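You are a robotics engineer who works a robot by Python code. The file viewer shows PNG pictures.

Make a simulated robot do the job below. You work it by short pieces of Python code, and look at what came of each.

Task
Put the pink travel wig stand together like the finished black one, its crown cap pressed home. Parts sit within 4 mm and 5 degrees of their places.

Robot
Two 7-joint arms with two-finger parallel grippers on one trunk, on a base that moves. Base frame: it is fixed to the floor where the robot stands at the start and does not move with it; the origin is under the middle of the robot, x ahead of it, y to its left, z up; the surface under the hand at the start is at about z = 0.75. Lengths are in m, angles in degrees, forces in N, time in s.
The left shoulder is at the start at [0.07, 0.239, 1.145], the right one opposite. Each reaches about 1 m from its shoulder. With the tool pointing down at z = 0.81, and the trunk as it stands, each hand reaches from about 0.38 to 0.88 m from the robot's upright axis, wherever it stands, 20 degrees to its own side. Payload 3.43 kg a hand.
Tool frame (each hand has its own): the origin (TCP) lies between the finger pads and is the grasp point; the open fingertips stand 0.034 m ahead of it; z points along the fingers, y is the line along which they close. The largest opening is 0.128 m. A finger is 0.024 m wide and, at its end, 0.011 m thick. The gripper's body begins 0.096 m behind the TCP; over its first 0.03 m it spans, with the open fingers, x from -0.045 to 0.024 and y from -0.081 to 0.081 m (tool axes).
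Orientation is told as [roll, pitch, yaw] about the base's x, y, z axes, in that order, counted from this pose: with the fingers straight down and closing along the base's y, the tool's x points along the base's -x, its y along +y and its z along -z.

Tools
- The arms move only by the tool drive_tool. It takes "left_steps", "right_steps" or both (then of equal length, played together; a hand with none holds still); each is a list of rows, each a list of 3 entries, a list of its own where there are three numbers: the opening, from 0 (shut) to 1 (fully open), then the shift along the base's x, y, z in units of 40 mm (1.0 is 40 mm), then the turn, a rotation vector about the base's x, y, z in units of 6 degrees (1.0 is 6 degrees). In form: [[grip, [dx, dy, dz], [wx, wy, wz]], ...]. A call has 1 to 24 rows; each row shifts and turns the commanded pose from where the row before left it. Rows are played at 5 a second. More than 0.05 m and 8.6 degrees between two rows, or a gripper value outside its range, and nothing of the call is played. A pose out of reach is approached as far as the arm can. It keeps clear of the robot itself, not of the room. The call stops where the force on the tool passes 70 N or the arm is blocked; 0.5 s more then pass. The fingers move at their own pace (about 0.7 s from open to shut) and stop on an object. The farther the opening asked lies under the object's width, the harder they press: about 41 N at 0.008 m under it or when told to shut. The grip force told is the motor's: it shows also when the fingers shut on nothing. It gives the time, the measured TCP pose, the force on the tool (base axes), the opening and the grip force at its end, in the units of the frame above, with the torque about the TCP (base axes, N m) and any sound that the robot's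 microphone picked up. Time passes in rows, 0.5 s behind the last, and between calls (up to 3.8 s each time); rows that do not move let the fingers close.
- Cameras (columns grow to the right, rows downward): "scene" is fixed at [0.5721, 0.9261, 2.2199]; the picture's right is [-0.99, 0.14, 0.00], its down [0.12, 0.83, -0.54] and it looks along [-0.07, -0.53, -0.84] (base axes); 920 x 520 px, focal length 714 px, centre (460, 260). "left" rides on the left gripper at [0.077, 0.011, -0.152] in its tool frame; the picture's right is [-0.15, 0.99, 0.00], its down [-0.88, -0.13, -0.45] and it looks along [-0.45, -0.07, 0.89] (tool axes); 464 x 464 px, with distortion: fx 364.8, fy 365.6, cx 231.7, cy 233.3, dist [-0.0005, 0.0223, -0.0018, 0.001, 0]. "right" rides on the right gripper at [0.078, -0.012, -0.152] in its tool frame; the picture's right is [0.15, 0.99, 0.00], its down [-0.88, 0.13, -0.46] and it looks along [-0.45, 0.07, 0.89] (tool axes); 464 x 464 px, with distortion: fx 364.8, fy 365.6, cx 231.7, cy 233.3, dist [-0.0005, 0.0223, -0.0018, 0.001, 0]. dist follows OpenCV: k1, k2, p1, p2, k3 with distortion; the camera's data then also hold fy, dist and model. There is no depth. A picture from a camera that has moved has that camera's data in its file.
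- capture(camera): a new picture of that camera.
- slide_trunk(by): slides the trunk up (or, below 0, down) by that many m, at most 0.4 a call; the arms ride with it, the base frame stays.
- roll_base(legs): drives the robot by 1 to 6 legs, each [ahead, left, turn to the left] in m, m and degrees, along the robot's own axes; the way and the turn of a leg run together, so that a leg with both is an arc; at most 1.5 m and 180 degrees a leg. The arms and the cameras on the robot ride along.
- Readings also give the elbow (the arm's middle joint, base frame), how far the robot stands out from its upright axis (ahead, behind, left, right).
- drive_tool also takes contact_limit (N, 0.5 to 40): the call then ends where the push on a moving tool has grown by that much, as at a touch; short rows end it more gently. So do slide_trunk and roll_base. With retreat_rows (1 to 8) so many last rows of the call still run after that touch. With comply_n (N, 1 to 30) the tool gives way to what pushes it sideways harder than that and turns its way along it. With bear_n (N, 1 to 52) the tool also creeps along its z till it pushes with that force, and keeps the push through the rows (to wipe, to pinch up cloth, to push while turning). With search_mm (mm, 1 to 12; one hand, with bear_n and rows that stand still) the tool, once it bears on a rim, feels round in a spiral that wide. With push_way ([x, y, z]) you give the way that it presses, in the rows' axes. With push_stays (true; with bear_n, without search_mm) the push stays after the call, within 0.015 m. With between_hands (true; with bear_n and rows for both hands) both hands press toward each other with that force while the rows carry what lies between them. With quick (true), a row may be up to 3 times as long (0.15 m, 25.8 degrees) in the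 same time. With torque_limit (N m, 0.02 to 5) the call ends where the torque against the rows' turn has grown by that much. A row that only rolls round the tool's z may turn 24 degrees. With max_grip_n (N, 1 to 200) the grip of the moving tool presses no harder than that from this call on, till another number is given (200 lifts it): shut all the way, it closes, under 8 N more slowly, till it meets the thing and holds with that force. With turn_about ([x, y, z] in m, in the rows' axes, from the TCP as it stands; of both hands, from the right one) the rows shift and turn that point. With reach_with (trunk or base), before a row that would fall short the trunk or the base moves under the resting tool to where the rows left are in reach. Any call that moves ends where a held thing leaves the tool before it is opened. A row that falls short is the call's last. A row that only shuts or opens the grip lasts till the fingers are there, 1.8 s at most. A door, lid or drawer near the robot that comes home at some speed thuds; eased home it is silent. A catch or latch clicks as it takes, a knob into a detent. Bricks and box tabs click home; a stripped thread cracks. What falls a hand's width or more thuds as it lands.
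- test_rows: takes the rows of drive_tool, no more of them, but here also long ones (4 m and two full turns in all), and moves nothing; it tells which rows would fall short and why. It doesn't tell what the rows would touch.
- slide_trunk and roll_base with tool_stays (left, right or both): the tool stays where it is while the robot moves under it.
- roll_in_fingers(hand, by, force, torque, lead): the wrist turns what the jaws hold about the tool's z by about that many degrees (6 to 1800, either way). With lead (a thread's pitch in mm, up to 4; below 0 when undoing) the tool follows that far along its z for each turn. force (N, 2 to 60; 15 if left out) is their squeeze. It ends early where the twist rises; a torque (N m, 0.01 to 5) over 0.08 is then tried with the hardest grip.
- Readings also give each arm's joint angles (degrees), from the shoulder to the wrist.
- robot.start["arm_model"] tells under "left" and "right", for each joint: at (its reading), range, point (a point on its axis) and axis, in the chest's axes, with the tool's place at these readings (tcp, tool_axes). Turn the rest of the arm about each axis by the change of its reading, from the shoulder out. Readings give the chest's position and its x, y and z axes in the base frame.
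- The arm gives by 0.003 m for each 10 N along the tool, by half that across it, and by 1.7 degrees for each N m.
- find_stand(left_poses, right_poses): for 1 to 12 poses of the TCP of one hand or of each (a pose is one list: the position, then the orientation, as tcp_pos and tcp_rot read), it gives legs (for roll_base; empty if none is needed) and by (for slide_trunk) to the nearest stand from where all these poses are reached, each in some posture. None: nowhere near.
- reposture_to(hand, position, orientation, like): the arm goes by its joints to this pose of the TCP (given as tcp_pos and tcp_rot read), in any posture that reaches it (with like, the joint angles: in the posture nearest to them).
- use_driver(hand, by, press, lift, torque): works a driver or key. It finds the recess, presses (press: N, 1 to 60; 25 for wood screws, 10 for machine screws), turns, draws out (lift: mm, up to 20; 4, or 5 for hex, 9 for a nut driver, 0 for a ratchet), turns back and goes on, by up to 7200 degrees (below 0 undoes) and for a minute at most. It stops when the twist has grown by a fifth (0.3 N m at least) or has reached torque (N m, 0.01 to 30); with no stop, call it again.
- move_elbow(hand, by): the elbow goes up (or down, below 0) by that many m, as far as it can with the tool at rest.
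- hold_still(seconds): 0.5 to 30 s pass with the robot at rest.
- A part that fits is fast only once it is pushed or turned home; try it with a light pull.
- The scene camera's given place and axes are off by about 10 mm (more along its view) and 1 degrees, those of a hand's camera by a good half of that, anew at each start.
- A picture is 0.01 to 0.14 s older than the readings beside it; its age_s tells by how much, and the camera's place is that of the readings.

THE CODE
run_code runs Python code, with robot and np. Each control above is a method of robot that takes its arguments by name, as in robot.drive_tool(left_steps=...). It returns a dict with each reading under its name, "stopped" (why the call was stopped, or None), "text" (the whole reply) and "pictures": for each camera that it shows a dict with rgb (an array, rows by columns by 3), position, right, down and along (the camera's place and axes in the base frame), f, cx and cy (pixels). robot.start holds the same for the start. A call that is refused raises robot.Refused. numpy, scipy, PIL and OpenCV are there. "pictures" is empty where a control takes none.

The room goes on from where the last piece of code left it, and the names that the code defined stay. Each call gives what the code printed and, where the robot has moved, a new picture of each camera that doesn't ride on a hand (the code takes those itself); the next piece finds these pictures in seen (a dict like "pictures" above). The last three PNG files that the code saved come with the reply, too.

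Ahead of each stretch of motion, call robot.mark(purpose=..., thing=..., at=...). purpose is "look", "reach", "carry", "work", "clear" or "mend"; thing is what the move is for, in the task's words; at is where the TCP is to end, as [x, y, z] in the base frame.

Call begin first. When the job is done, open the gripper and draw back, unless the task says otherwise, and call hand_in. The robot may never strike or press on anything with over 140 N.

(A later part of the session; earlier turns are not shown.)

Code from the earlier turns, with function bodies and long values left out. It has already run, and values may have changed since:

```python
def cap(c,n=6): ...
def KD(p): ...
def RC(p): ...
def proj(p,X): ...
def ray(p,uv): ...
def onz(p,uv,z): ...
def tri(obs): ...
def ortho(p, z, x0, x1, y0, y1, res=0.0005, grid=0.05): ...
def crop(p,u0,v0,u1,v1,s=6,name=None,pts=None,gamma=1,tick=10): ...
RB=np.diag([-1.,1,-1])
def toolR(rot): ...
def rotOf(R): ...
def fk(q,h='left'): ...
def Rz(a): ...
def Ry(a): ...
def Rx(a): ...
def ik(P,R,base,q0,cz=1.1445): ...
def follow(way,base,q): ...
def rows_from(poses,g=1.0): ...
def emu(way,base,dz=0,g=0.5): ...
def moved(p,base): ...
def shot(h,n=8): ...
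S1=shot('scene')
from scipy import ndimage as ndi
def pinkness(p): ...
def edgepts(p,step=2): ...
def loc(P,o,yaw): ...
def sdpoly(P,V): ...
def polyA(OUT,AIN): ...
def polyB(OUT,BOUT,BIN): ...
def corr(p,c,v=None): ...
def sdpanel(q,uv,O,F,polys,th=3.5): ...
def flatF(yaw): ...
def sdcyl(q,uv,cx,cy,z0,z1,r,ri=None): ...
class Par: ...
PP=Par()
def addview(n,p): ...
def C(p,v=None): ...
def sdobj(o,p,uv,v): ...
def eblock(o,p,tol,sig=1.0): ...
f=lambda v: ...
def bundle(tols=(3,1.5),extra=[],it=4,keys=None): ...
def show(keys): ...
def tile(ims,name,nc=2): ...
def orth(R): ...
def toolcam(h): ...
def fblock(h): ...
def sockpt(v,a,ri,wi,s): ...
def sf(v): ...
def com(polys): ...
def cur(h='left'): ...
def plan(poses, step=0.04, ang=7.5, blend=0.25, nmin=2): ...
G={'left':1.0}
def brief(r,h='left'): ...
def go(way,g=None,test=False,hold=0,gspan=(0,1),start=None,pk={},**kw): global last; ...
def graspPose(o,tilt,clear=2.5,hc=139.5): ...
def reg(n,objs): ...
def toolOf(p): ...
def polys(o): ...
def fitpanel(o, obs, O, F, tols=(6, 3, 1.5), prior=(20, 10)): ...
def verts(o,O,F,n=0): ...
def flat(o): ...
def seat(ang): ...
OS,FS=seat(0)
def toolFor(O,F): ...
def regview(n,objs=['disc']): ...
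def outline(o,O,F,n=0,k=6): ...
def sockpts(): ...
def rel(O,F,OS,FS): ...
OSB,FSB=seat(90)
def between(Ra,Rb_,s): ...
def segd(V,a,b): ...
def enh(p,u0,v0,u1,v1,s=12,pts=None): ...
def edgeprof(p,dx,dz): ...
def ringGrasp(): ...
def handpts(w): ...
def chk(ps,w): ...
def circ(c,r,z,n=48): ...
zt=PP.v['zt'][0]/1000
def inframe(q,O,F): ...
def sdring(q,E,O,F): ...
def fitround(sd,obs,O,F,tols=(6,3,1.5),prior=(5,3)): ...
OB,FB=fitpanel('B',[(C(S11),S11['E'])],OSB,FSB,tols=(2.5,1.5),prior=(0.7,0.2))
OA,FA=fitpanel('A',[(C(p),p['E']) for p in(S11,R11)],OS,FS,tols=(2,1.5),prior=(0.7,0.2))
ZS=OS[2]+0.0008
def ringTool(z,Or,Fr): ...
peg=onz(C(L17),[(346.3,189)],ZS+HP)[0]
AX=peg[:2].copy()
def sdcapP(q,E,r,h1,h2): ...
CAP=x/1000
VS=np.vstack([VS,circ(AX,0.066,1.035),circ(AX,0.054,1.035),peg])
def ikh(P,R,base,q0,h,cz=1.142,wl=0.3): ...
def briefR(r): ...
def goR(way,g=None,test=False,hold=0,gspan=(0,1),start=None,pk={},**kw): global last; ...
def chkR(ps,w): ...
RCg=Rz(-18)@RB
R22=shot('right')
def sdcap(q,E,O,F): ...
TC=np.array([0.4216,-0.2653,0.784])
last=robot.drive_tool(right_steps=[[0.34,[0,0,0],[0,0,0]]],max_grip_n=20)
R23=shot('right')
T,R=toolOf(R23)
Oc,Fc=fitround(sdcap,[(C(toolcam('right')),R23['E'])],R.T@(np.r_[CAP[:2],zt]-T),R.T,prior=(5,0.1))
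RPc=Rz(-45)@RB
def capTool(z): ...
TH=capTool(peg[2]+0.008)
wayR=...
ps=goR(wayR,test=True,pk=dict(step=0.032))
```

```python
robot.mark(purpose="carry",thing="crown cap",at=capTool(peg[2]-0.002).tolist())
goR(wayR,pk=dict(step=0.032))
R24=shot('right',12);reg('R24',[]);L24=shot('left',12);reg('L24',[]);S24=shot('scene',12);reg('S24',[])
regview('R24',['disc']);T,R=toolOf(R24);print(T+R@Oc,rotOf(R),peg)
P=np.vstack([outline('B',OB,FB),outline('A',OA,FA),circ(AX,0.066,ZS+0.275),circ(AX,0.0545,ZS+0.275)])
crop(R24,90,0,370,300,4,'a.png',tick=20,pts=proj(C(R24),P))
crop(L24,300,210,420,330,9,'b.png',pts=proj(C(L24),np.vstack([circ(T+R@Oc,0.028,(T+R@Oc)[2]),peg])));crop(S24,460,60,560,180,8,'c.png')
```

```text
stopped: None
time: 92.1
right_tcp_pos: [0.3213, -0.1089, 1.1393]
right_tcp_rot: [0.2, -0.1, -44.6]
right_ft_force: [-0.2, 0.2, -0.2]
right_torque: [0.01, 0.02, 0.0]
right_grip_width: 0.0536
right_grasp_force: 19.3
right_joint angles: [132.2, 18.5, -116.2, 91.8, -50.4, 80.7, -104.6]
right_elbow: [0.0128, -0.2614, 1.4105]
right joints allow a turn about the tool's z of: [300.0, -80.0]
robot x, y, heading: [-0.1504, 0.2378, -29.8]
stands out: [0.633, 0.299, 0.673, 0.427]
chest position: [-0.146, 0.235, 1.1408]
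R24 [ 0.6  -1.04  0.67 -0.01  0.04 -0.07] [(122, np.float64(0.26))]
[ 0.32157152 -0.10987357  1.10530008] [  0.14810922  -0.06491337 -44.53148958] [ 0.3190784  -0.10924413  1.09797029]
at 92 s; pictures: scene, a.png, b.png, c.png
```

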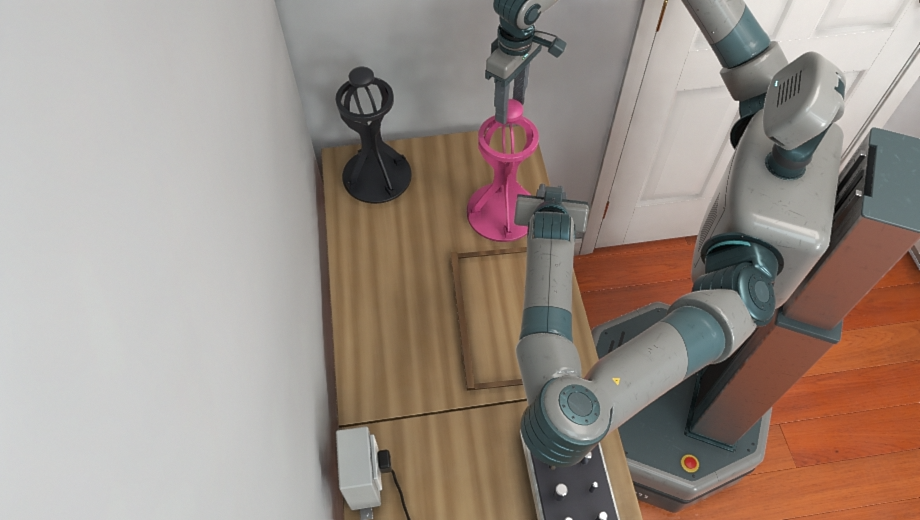

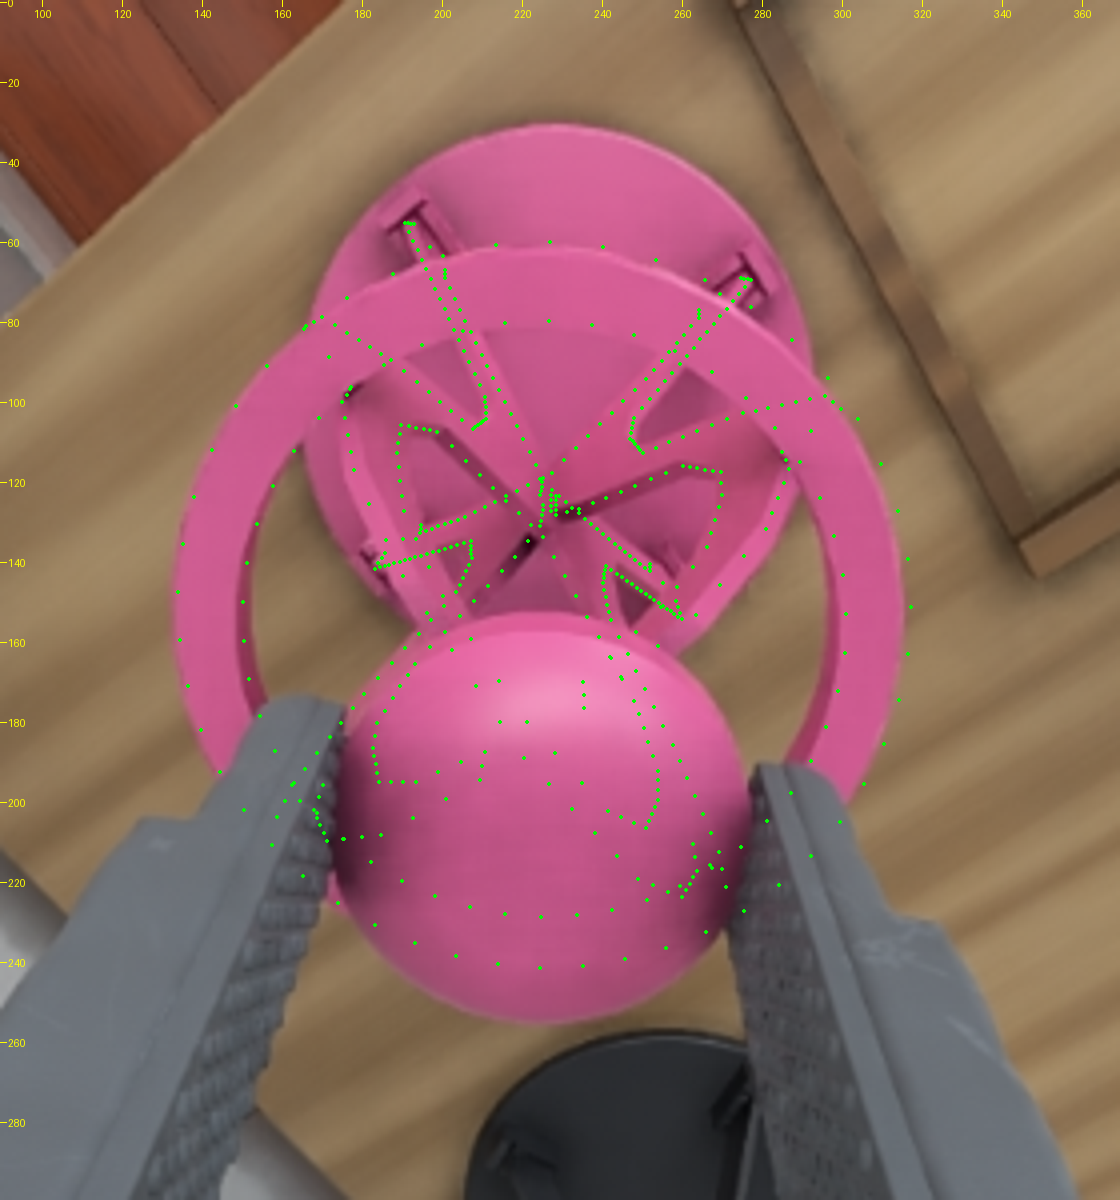

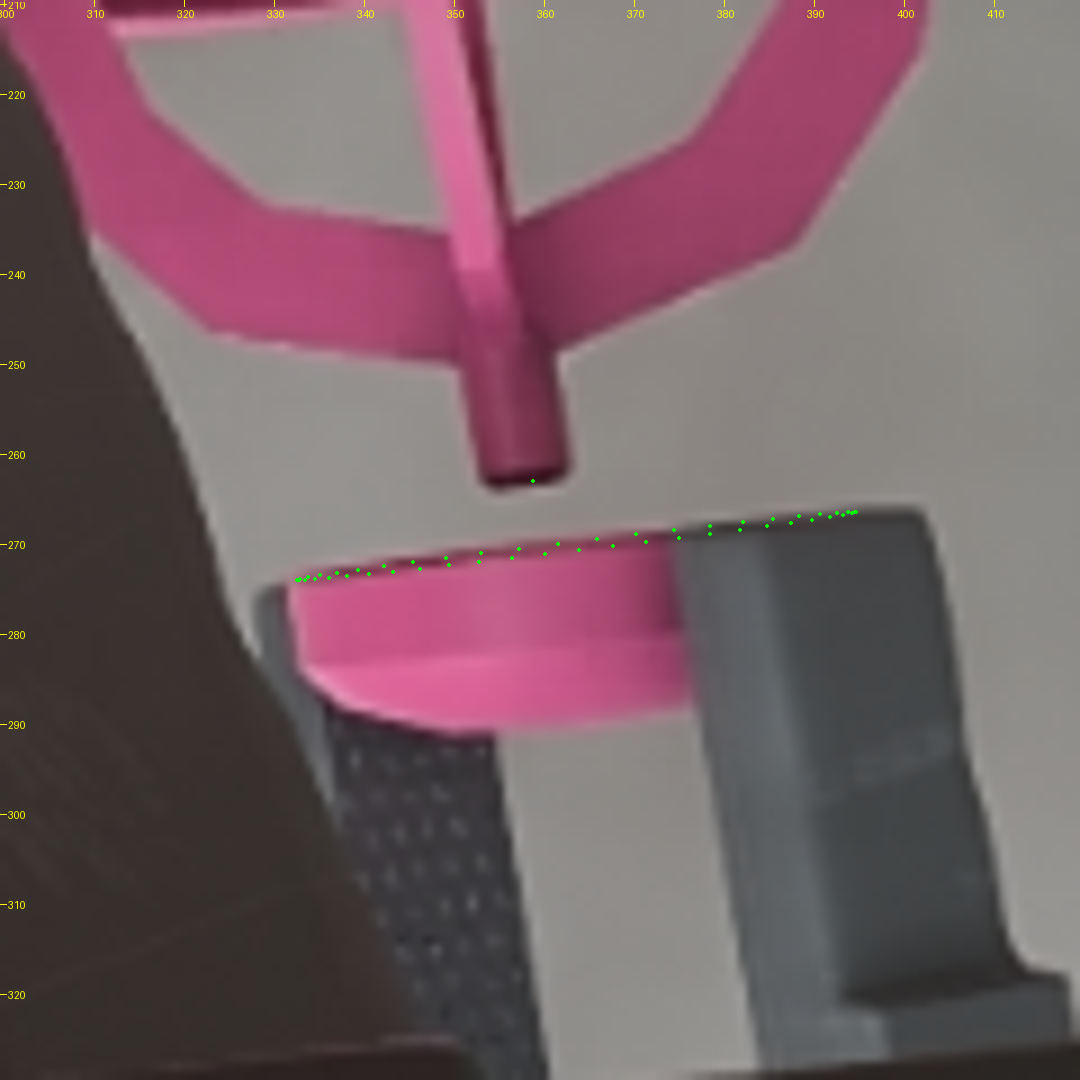

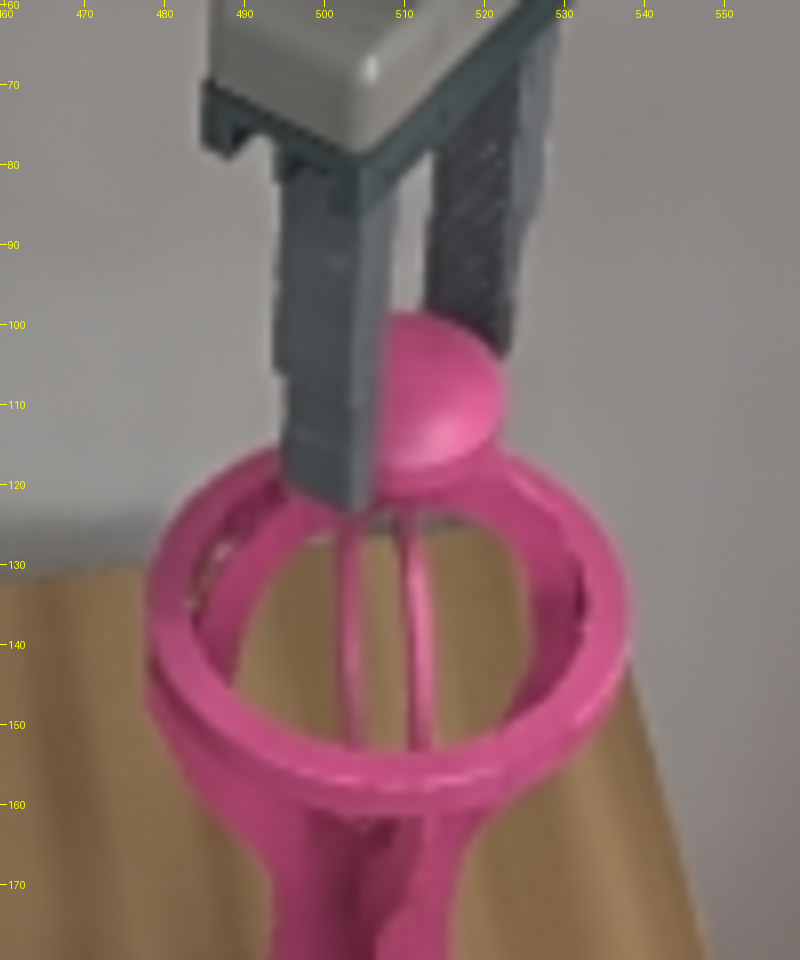

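```python
def topprof(p,O,F,sg):
    q=C(p);O_=PP.v['OUT'];ns=np.arange(-6,6.1,0.6)
    print('   n',' '.join('%4.1f'%n for n in ns))
    for h in (282,290,298,305,310,314):
        hs=h+np.linspace(-2,2,7);u=np.interp(hs,O_[9:,1],O_[9:,0]);row=[]
        for n in ns:
            uv=proj(q,O+[0,0,0.001]+np.c_[sg*u,hs,np.full(7,n)]/1000@F.T)
            row.append(ndi.map_coordinates(p['rgbf'].mean(2),[uv[:,1],uv[:,0]],order=3).mean())
        print('%4d'%h,' '.join('%4d'%x for x in row))
print(OS);topprof(R24,OSB,FSB,1);topprof(R24,OS,FS,1)
print(fitround(sdcap,[(C(toolcam('right')),R24['E'])],Oc,Fc,tols=(2,1.2),prior=(0.3,0.1))[0],Oc)
print(fitround(sdring,[(C(p),p['E']) for p in(R24,L24,S24)],np.r_[AX,ZS+0.262],np.eye(3),tols=(3,1.5)))
enh(R24,160,85,300,175,8).save('a.png')
# black stand: where ring and cap sit
bc=onz(C(S1),[(376.5,174.3)],ZS)[0];print(bc)
crop(S1,325,55,425,215,7,'b.png',gamma=0.6,pts=proj(C(S1),np.vstack([circ(bc,0.0897,ZS),circ(bc,0.0655,ZS+0.275),circ(bc,0.028,ZS+0.330,24),circ(bc,0.028,ZS+0.339,24)])))
```

```text
[ 0.31861791 -0.10958111  0.75687303]
   n -6.0 -5.4 -4.8 -4.2 -3.6 -3.0 -2.4 -1.8 -1.2 -0.6 -0.0  0.6  1.2  1.8  2.4  3.0  3.6  4.2  4.8  5.4  6.0
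 282  130  129  129  129  129  128  126  123  118  112  110  110  108  103  102  102  103  105  107  111  115
 290  128  128  127  128  134  140  141  141  140  140  138  131  127  125  123  121  118  116  114  114  115
 298  126  125  124  126  139  150  150  149  148  148  147  138  132  132  133  132  131  129  126  122  120
 305  122  122  121  125  144  154  153  153  153  153  149  137  133  134  134  133  132  131  130  129  128
 310  114  114  116  120  142  155  154  155  155  156  153  141  137  136  135  134  133  132  132  127  123
 314   85   93  117  132  149  156  155  156  156  156  153  140  136  136  135  134  132  128  118  109  108
   n -6.0 -5.4 -4.8 -4.2 -3.6 -3.0 -2.4 -1.8 -1.2 -0.6 -0.0  0.6  1.2  1.8  2.4  3.0  3.6  4.2  4.8  5.4  6.0
 282  100   96   95   96   98  103  111  122  128  132  137  142  144  141  133  119  103   98   99  102  105
 290  104  106  109  112  115  118  127  141  151  151  150  151  150  143  125  109  102  101  105  109  113
 298  121  124  126  127  127  127  133  146  153  152  152  152  152  139  120  113  112  114  116  119  120
 305  128  128  128  129  130  130  132  144  156  156  156  156  155  150  132  117  114  114  116  116  117
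 310  131  131  131  131  131  131  131  142  154  155  155  156  156  153  129  110  109  109  109  111  114
 314  131  132  132  132  132  131  131  142  156  157  157  157  157  153  129  107  103  103  106  110  111
fit [-0.04 -0.1   0.05 -0.   -0.  ] [(90, 0.35)]
[-2.51895576e-04 -8.49413917e-07  3.44010193e-02] [-0.00026128  0.00011198  0.03444592]
fit [-0.74 -0.9   0.23 -0.04 -0.12] [(184, 0.54), (110, 0.54), (61, 0.65)]
(array([ 0.31833402, -0.11013984,  1.01990216]), array([[ 9.99997858e-01,  6.46869798e-07, -2.06982871e-03],
       [ 6.46869798e-07,  9.99999805e-01,  6.25045964e-04],
       [ 2.06982871e-03, -6.25045964e-04,  9.99997663e-01]]))
[ 0.61985713 -0.27050158  0.75767303]
at 92 s; pictures: a.png, b.png
```

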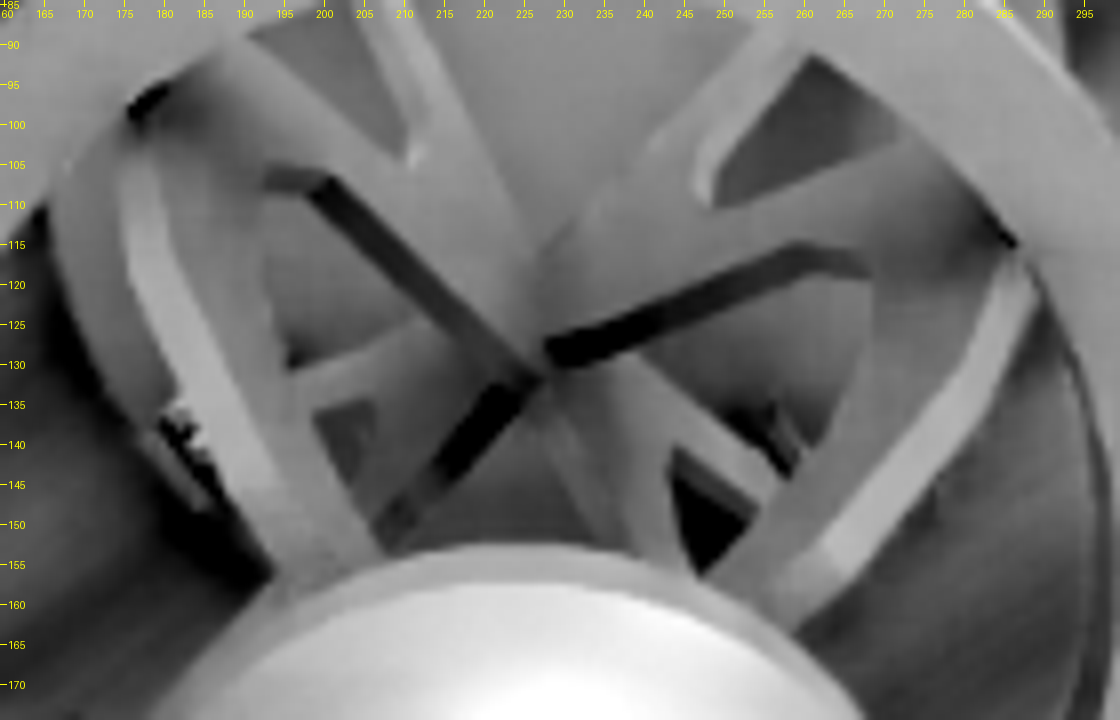

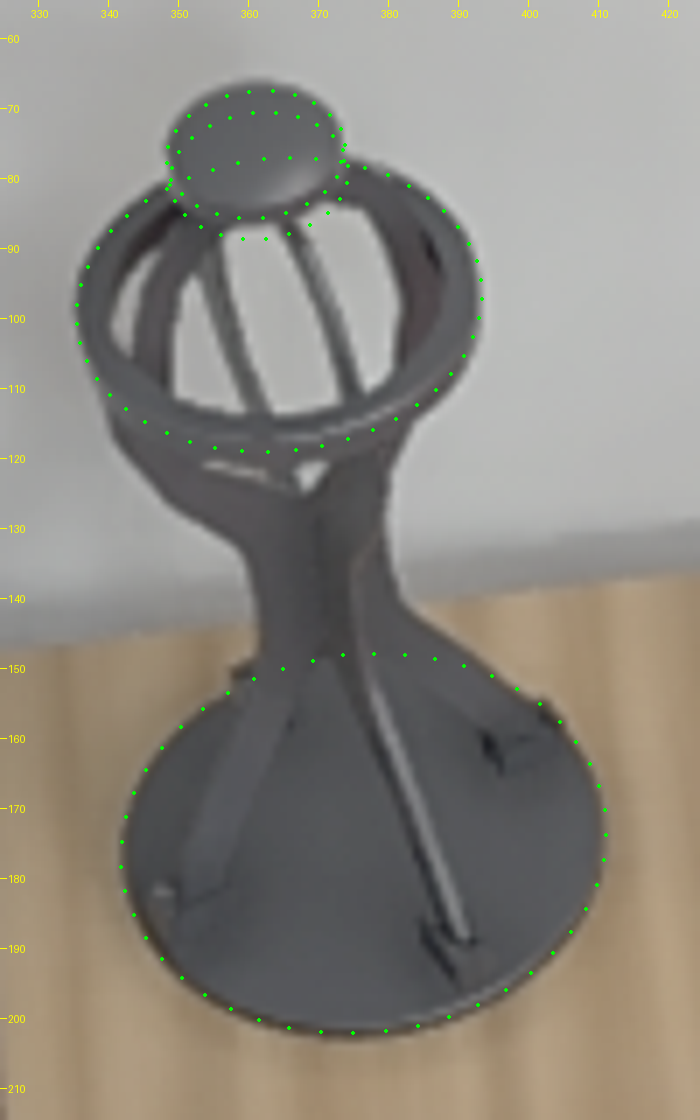

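```python
d=np.array([-0.0025,-0.0013,0])
rows=[[0.34,((d*0.6+[0,0,-0.002])/0.04).tolist(),[0,0,0]],[0.34,((d*0.4+[0,0,-0.002])/0.04).tolist(),[0,0,0]]]+[[0.34,[0,0,-0.0014/0.04],[0,0,0]]]*10
last=robot.drive_tool(right_steps=rows,contact_limit=4);briefR(last)
def capcheck(k):
    g=globals();g['R%d'%k]=pr=shot('right',10);reg('R%d'%k,[]);g['L%d'%k]=pl=shot('left',10);reg('L%d'%k,[])
    regview('R%d'%k,['disc']);T,R=toolOf(pr)
    O2,F2=fitround(sdcap,[(C(toolcam('right')),pr['E'])],Oc,Fc,tols=(4,2,1.2),prior=(3,0.1))
    print('cap',T+R@Oc,'in hand',O2,rotOf(R));topprof(pr,OSB,FSB,1)
    crop(pr,90,0,370,300,3,'a.png',tick=20);crop(pl,270,150,430,310,7,'b.png')
capcheck(25)
```

```text
stopped: None
time: 95.1
right_tcp_pos: [0.3177, -0.111, 1.123]
right_tcp_rot: [0.2, -0.1, -44.6]
right_ft_force: [0.5, 0.0, 1.4]
right_torque: [-0.03, -0.01, 0.01]
right_grip_width: 0.0536
right_grasp_force: 19.3
right_joint angles: [131.2, 19.2, -116.5, 94.0, -51.8, 79.0, -103.4]
right_elbow: [0.015, -0.2636, 1.4052]
right joints allow a turn about the tool's z of: [290.0, -80.0]
robot x, y, heading: [-0.1504, 0.2378, -29.8]
stands out: [0.629, 0.299, 0.674, 0.431]
chest position: [-0.1464, 0.2353, 1.1409]
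R25 [-0.01 -0.1  -0.27 -0.03 -0.04 -0.1 ] [(109, np.float64(0.23))]
fit [-0.01 -0.1  -0.04 -0.   -0.  ] [(75, 0.43)]
cap [ 0.31824599 -0.11079889  1.0880668 ] in hand [-2.84310077e-04  1.06036476e-05  3.44815242e-02] [  0.19070391  -0.06657338 -44.52062433]
   n -6.0 -5.4 -4.8 -4.2 -3.6 -3.0 -2.4 -1.8 -1.2 -0.6 -0.0  0.6  1.2  1.8  2.4  3.0  3.6  4.2  4.8  5.4  6.0
 282  124  124  124  125  128  129  128  125  121  117  113  113  112  109  106  102  101  101  102  106  110
 290  123  122  121  124  134  139  139  138  138  139  137  130  127  126  125  123  121  118  115  113  113
 298  120  120  119  123  140  147  146  146  146  146  143  133  129  130  130  129  127  126  124  123  121
 305  114  115  115  116  134  149  149  149  150  150  149  137  130  130  130  129  128  128  128  127  127
 310  113  106   88  100  132  152  152  152  153  153  152  140  133  132  131  130  129  129  126  118  109
 314  102  116  112   95  122  151  151  152  152  153  152  141  135  134  133  133  132  132  129  126  125
at 95 s; pictures: scene, a.png, b.png
```

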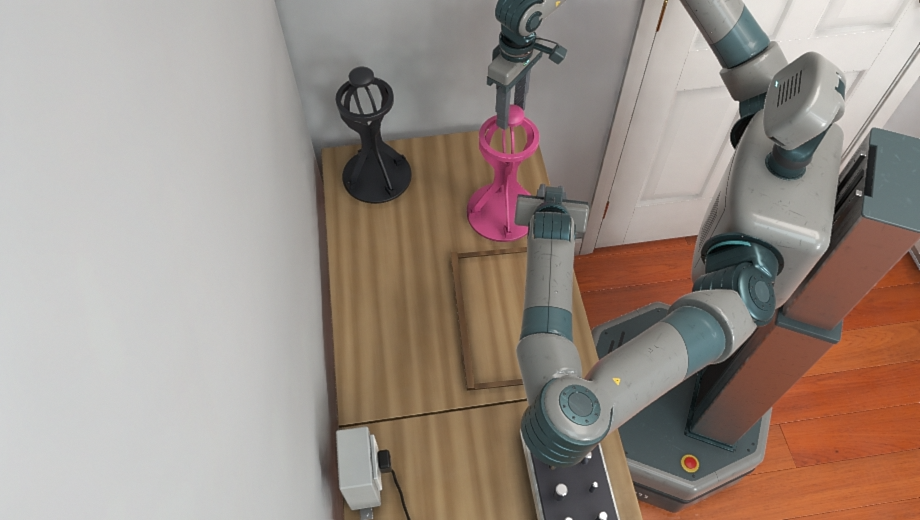

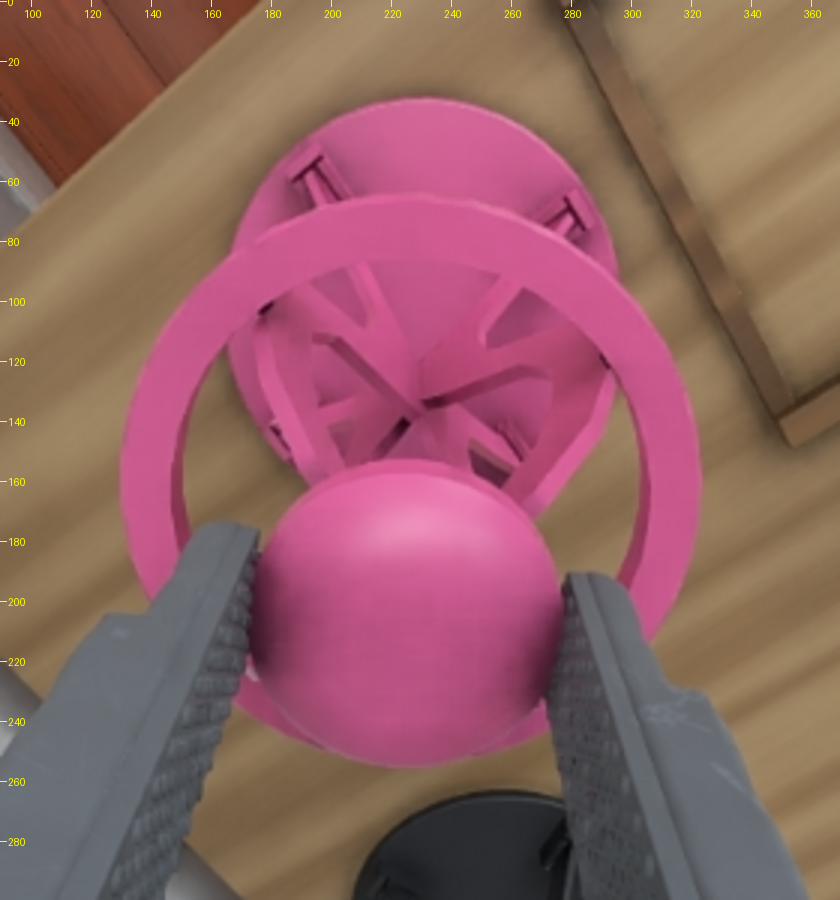

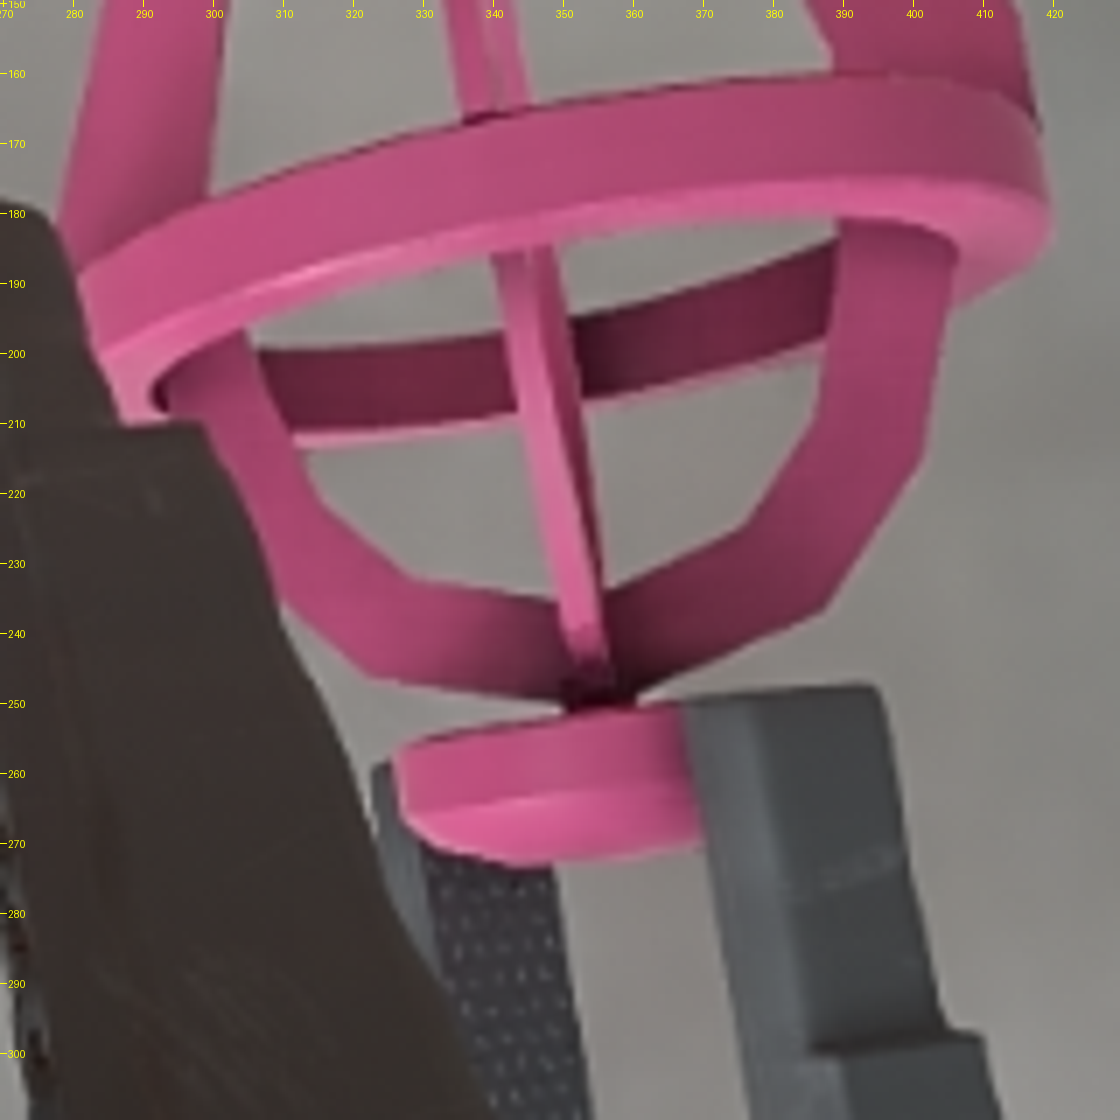

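```python
robot.mark(purpose="work",thing="crown cap",at=[0.318,-0.111,1.121])
last=robot.drive_tool(right_steps=[[0.34,[0,0,0],[0,0,0]]]*7,bear_n=20,max_grip_n=30);print(last['text'])
capcheck(26)
```

```text
time: 96.7
left_tcp_pos: [0.2753, 0.1028, 1.0857]
left_tcp_rot: [0.0, -53.9, -106.9]
left_ft_force: [0.6, 0.7, 0.3]
left_mean force: [-0.16, 0.02, -0.23]
left_torque: [-0.02, 0.03, 0.01]
left_grip_width: 0.0242
left_grasp_force: 0.1
left_joint angles: [124.4, 60.0, -114.1, 140.2, 108.1, -27.7, -3.4]
left_elbow: [0.3839, 0.6133, 1.2691]
right_tcp_pos: [0.3179, -0.1106, 1.122]
right_tcp_rot: [0.4, -0.4, -44.7]
right_ft_force: [1.2, -0.1, 19.0]
right_mean force: [1.31, -0.19, 14.65]
right_torque: [0.0, -0.03, -0.09]
right_grip_width: 0.0535
right_grasp_force: 23.8
right_joint angles: [130.9, 19.2, -116.4, 94.0, -52.3, 78.7, -103.1]
right_elbow: [0.0163, -0.2666, 1.4013]
right joints allow a turn about the tool's z of: [290.0, -80.0]
trunk travel left (down, up): [-0.622, 0.318]
robot x, y, heading: [-0.1504, 0.2378, -29.8]
stands out: [0.629, 0.299, 0.674, 0.431]
chest position: [-0.1468, 0.2354, 1.1417]
chest axes: [[0.8676, -0.4972, -0.0021], [0.4972, 0.8676, -0.0012], [0.0025, 0.0, 1.0]]
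heard: snap
R26 [-0.03  0.04  0.5   0.1  -0.03 -0.08] [(108, np.float64(0.2))]
fit [ 0.22 -0.17 -0.16 -0.   -0.  ] [(71, 0.4)]
cap [ 0.31879438 -0.11062639  1.08727039] in hand [-5.25119138e-04  1.80909499e-05  3.46064141e-02] [  0.39659422  -0.40811909 -44.63391876]
   n -6.0 -5.4 -4.8 -4.2 -3.6 -3.0 -2.4 -1.8 -1.2 -0.6 -0.0  0.6  1.2  1.8  2.4  3.0  3.6  4.2  4.8  5.4  6.0
 282  124  124  124  124  124  123  123  122  119  116  113  113  112  108  104  101   99   99  101  104  107
 290  123  122  122  123  129  134  135  134  134  135  133  127  126  124  123  121  118  115  113  112  111
 298  118  119  118  121  135  143  143  143  143  144  141  131  127  127  127  127  126  125  122  119  117
 305  112  112  113  114  133  148  147  148  148  148  147  136  129  129  128  128  127  126  126  125  124
 310  113  115  102   94  124  148  149  149  150  150  150  138  131  130  130  129  127  126  125  120  113
 314   88  105  116  106  121  151  151  151  151  151  151  140  131  131  130  129  129  128  126  125  125
at 97 s; pictures: scene, a.png, b.png
```

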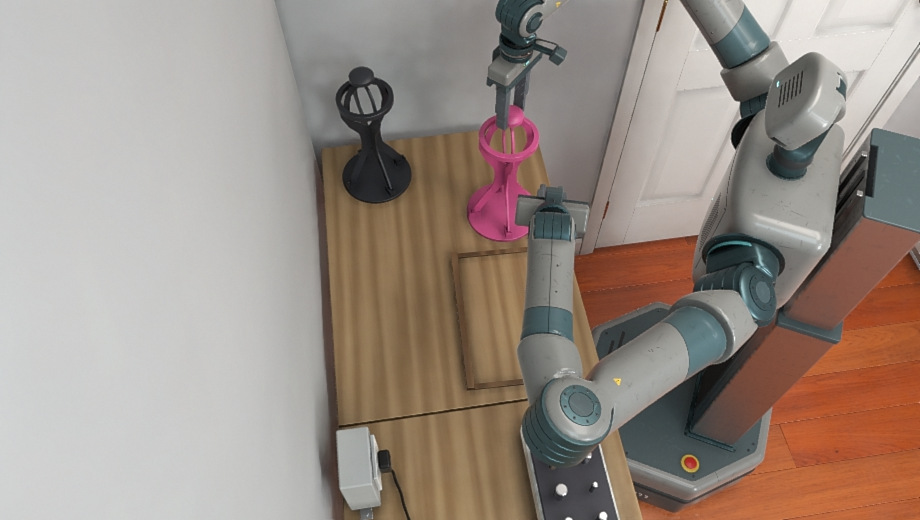

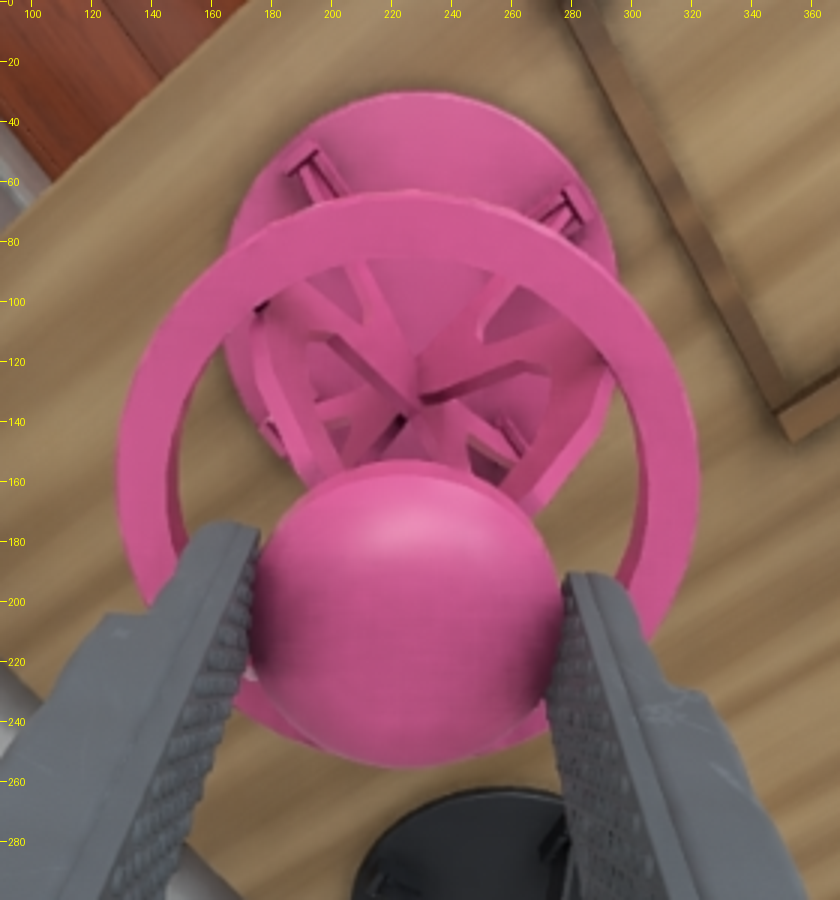

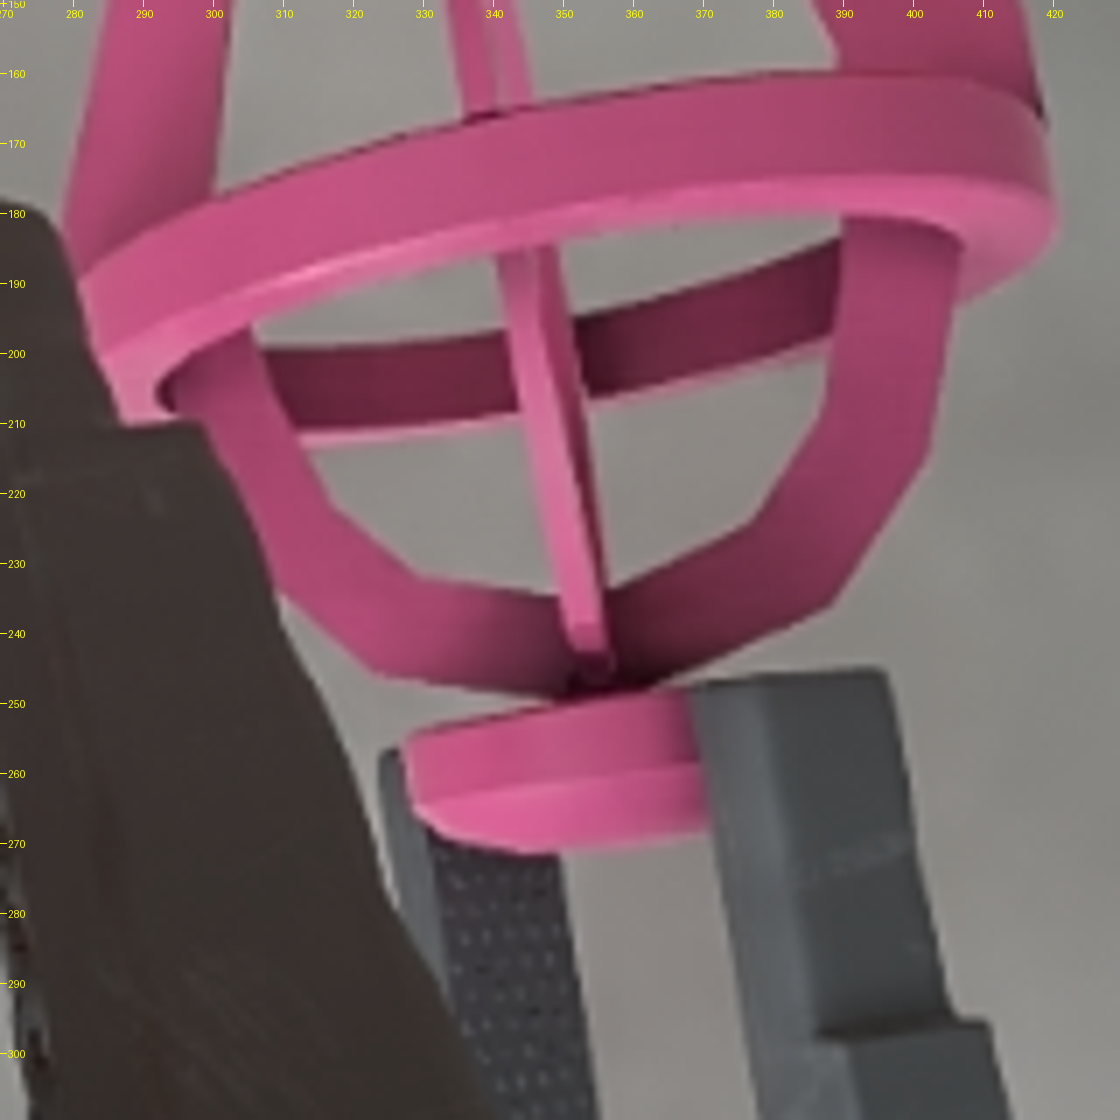

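```python
robot.mark(purpose="work",thing="crown cap",at=[0.318,-0.111,1.125])
last=robot.drive_tool(right_steps=[[0.34,[0,0,0.001/0.04],[0,0,0]]]*3+[[0.34,[0,0,0],[0,0,0]]]*2,contact_limit=4);briefR(last)
L27=shot('left',10);reg('L27',[])
tile([crop(L26,270,100,430,290,4),crop(L27,270,100,430,290,4)],'a.png')
for p in(L24,L26,L27):
    O,F=fitpanel('B',[(C(L24),p['E'])],OB,FB,tols=(5,2.5,1.2),prior=(1.0,0.05));rel(O,F,OSB,FSB)
```

```text
stopped: stopped in row 2 (right hand): the force on the tool changed by as much as was asked; the commanded pose now lies on the row's line, as far along as the tool got
time: 97.7
right_tcp_pos: [0.3181, -0.1092, 1.1216]
right_tcp_rot: [0.4, -0.4, -44.8]
right_ft_force: [1.4, -1.0, 0.3]
right_torque: [0.0, -0.08, 0.0]
right_grip_width: 0.0535
right_grasp_force: 23.8
right_joint angles: [130.9, 19.5, -116.0, 94.4, -52.5, 78.9, -102.7]
right_elbow: [0.0127, -0.2688, 1.4021]
right joints allow a turn about the tool's z of: [290.0, -80.0]
robot x, y, heading: [-0.1504, 0.2378, -29.8]
stands out: [0.629, 0.299, 0.673, 0.433]
chest position: [-0.1449, 0.2349, 1.1418]
stopped in row 2 (right hand): the force on the tool changed by as much as was asked; the commanded pose now lies on the row's line, as far along as the tool got
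fit B [ 0.08 -0.23  1.1  -0.01  0.    0.03] [(395, 0.29)]
feet (u,h,n) mm [[0.3, 0.6, -0.4], [0.3, 0.7, -0.4]] waist [ 0.2  0.7 -0.6] top [ 0.1  0.7 -0.8] rot [-0.06  0.04  0.03]
fit B [-0.26 -0.72  0.93 -0.01  0.    0.05] [(377, 0.27)]
feet (u,h,n) mm [[-0.0, 0.1, -0.5], [-0.0, 0.2, -0.6]] waist [-0.1  0.2 -0.7] top [-0.3  0.2 -0.9] rot [-0.06  0.04  0.05]
fit B [ 0.61 -0.32  1.32 -0.01  0.    0.01] [(378, 0.29)]
feet (u,h,n) mm [[0.7, 0.6, -0.1], [0.7, 0.6, -0.2]] waist [ 0.7  0.6 -0.3] top [ 0.7  0.6 -0.6] rot [-0.06  0.04  0.01]
at 98 s; pictures: scene, a.png
```

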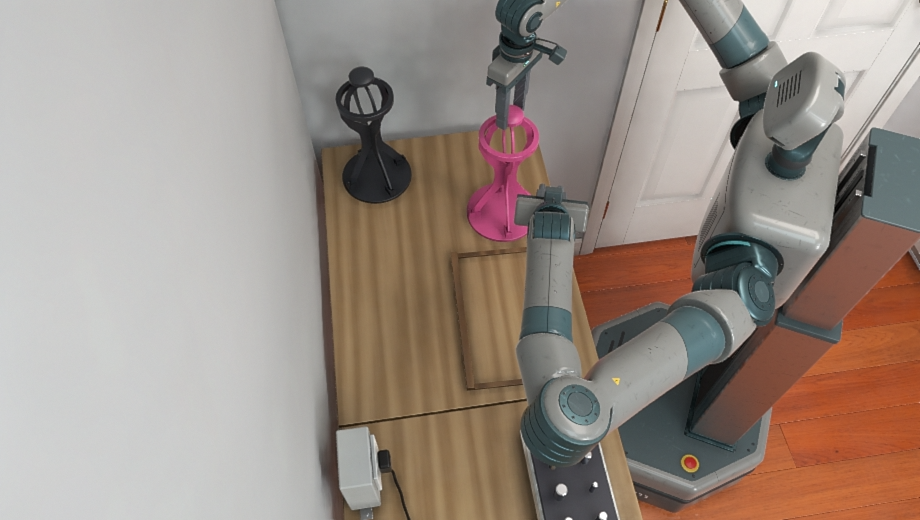

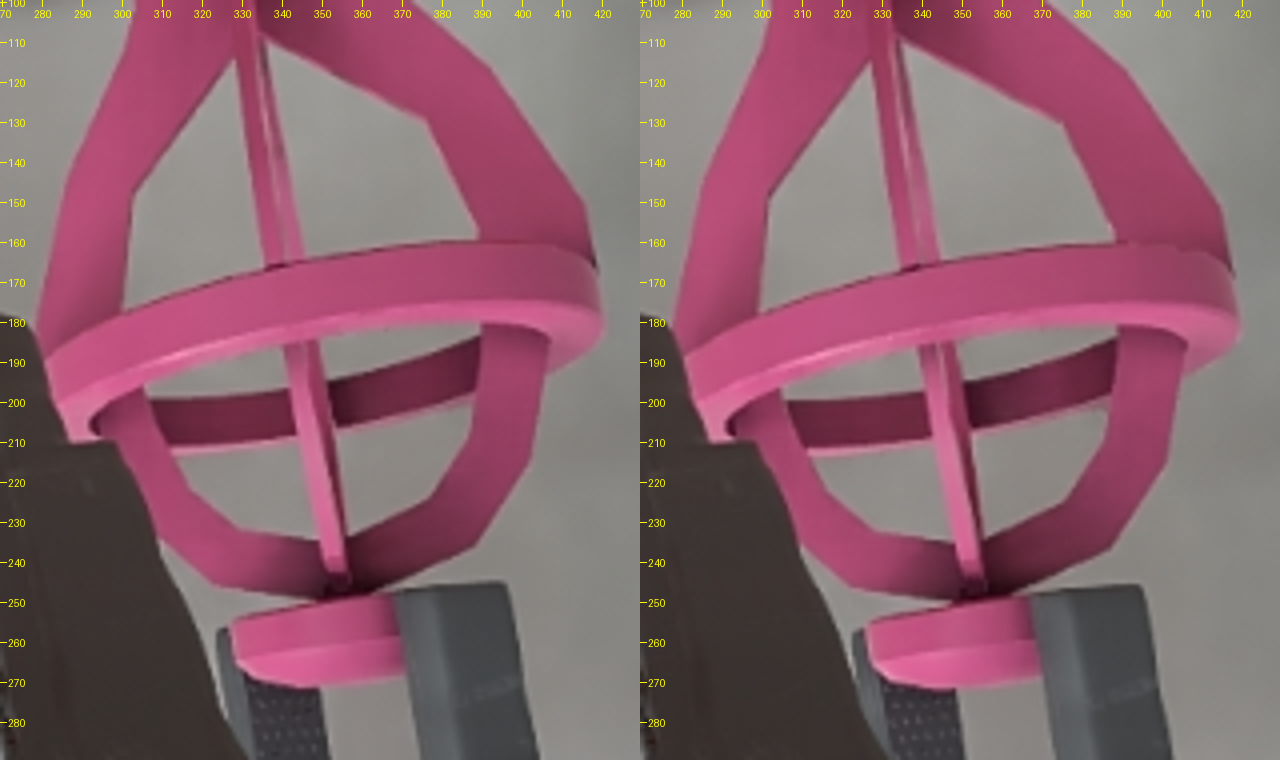

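```python
last=robot.drive_tool(right_steps=[[0.34,[0.0002/0.04,-0.0002/0.04,0.001/0.04],[0,0,0]]]*3+[[0.34,[0,0,0],[0,0,0]]]*2,contact_limit=5);briefR(last)
L28=shot('left',10);reg('L28',[])
tile([crop(L27,270,100,430,290,4),crop(L28,270,100,430,290,4)],'a.png')
O,F=fitpanel('B',[(C(L24),L28['E'])],OB,FB,tols=(5,2.5,1.2),prior=(1.0,0.05));rel(O,F,OSB,FSB)
```

```text
stopped: None
time: 98.9
right_tcp_pos: [0.3187, -0.1111, 1.1233]
right_tcp_rot: [0.2, 0.0, -44.8]
right_ft_force: [-0.2, 0.2, -1.1]
right_mean force: [0.4, 0.47, -1.39]
right_torque: [0.1, -0.05, -0.02]
right_grip_width: 0.0535
right_grasp_force: 24.0
right_joint angles: [130.8, 19.4, -115.8, 93.6, -52.1, 79.6, -103.2]
right_elbow: [0.0127, -0.2688, 1.4021]
right joints allow a turn about the tool's z of: [300.0, -80.0]
robot x, y, heading: [-0.1504, 0.2378, -29.8]
stands out: [0.631, 0.299, 0.674, 0.433]
chest position: [-0.1449, 0.235, 1.142]
fit B [ 0.78  2.22  0.65 -0.02  0.    0.2 ] [(382, 0.27)]
feet (u,h,n) mm [[1.4, 2.9, -0.8], [1.4, 3.4, -0.9]] waist [ 0.9  3.1 -1. ] top [ 0.3  3.1 -1.2] rot [-0.07  0.04  0.2 ]
at 99 s; pictures: scene, a.png
```

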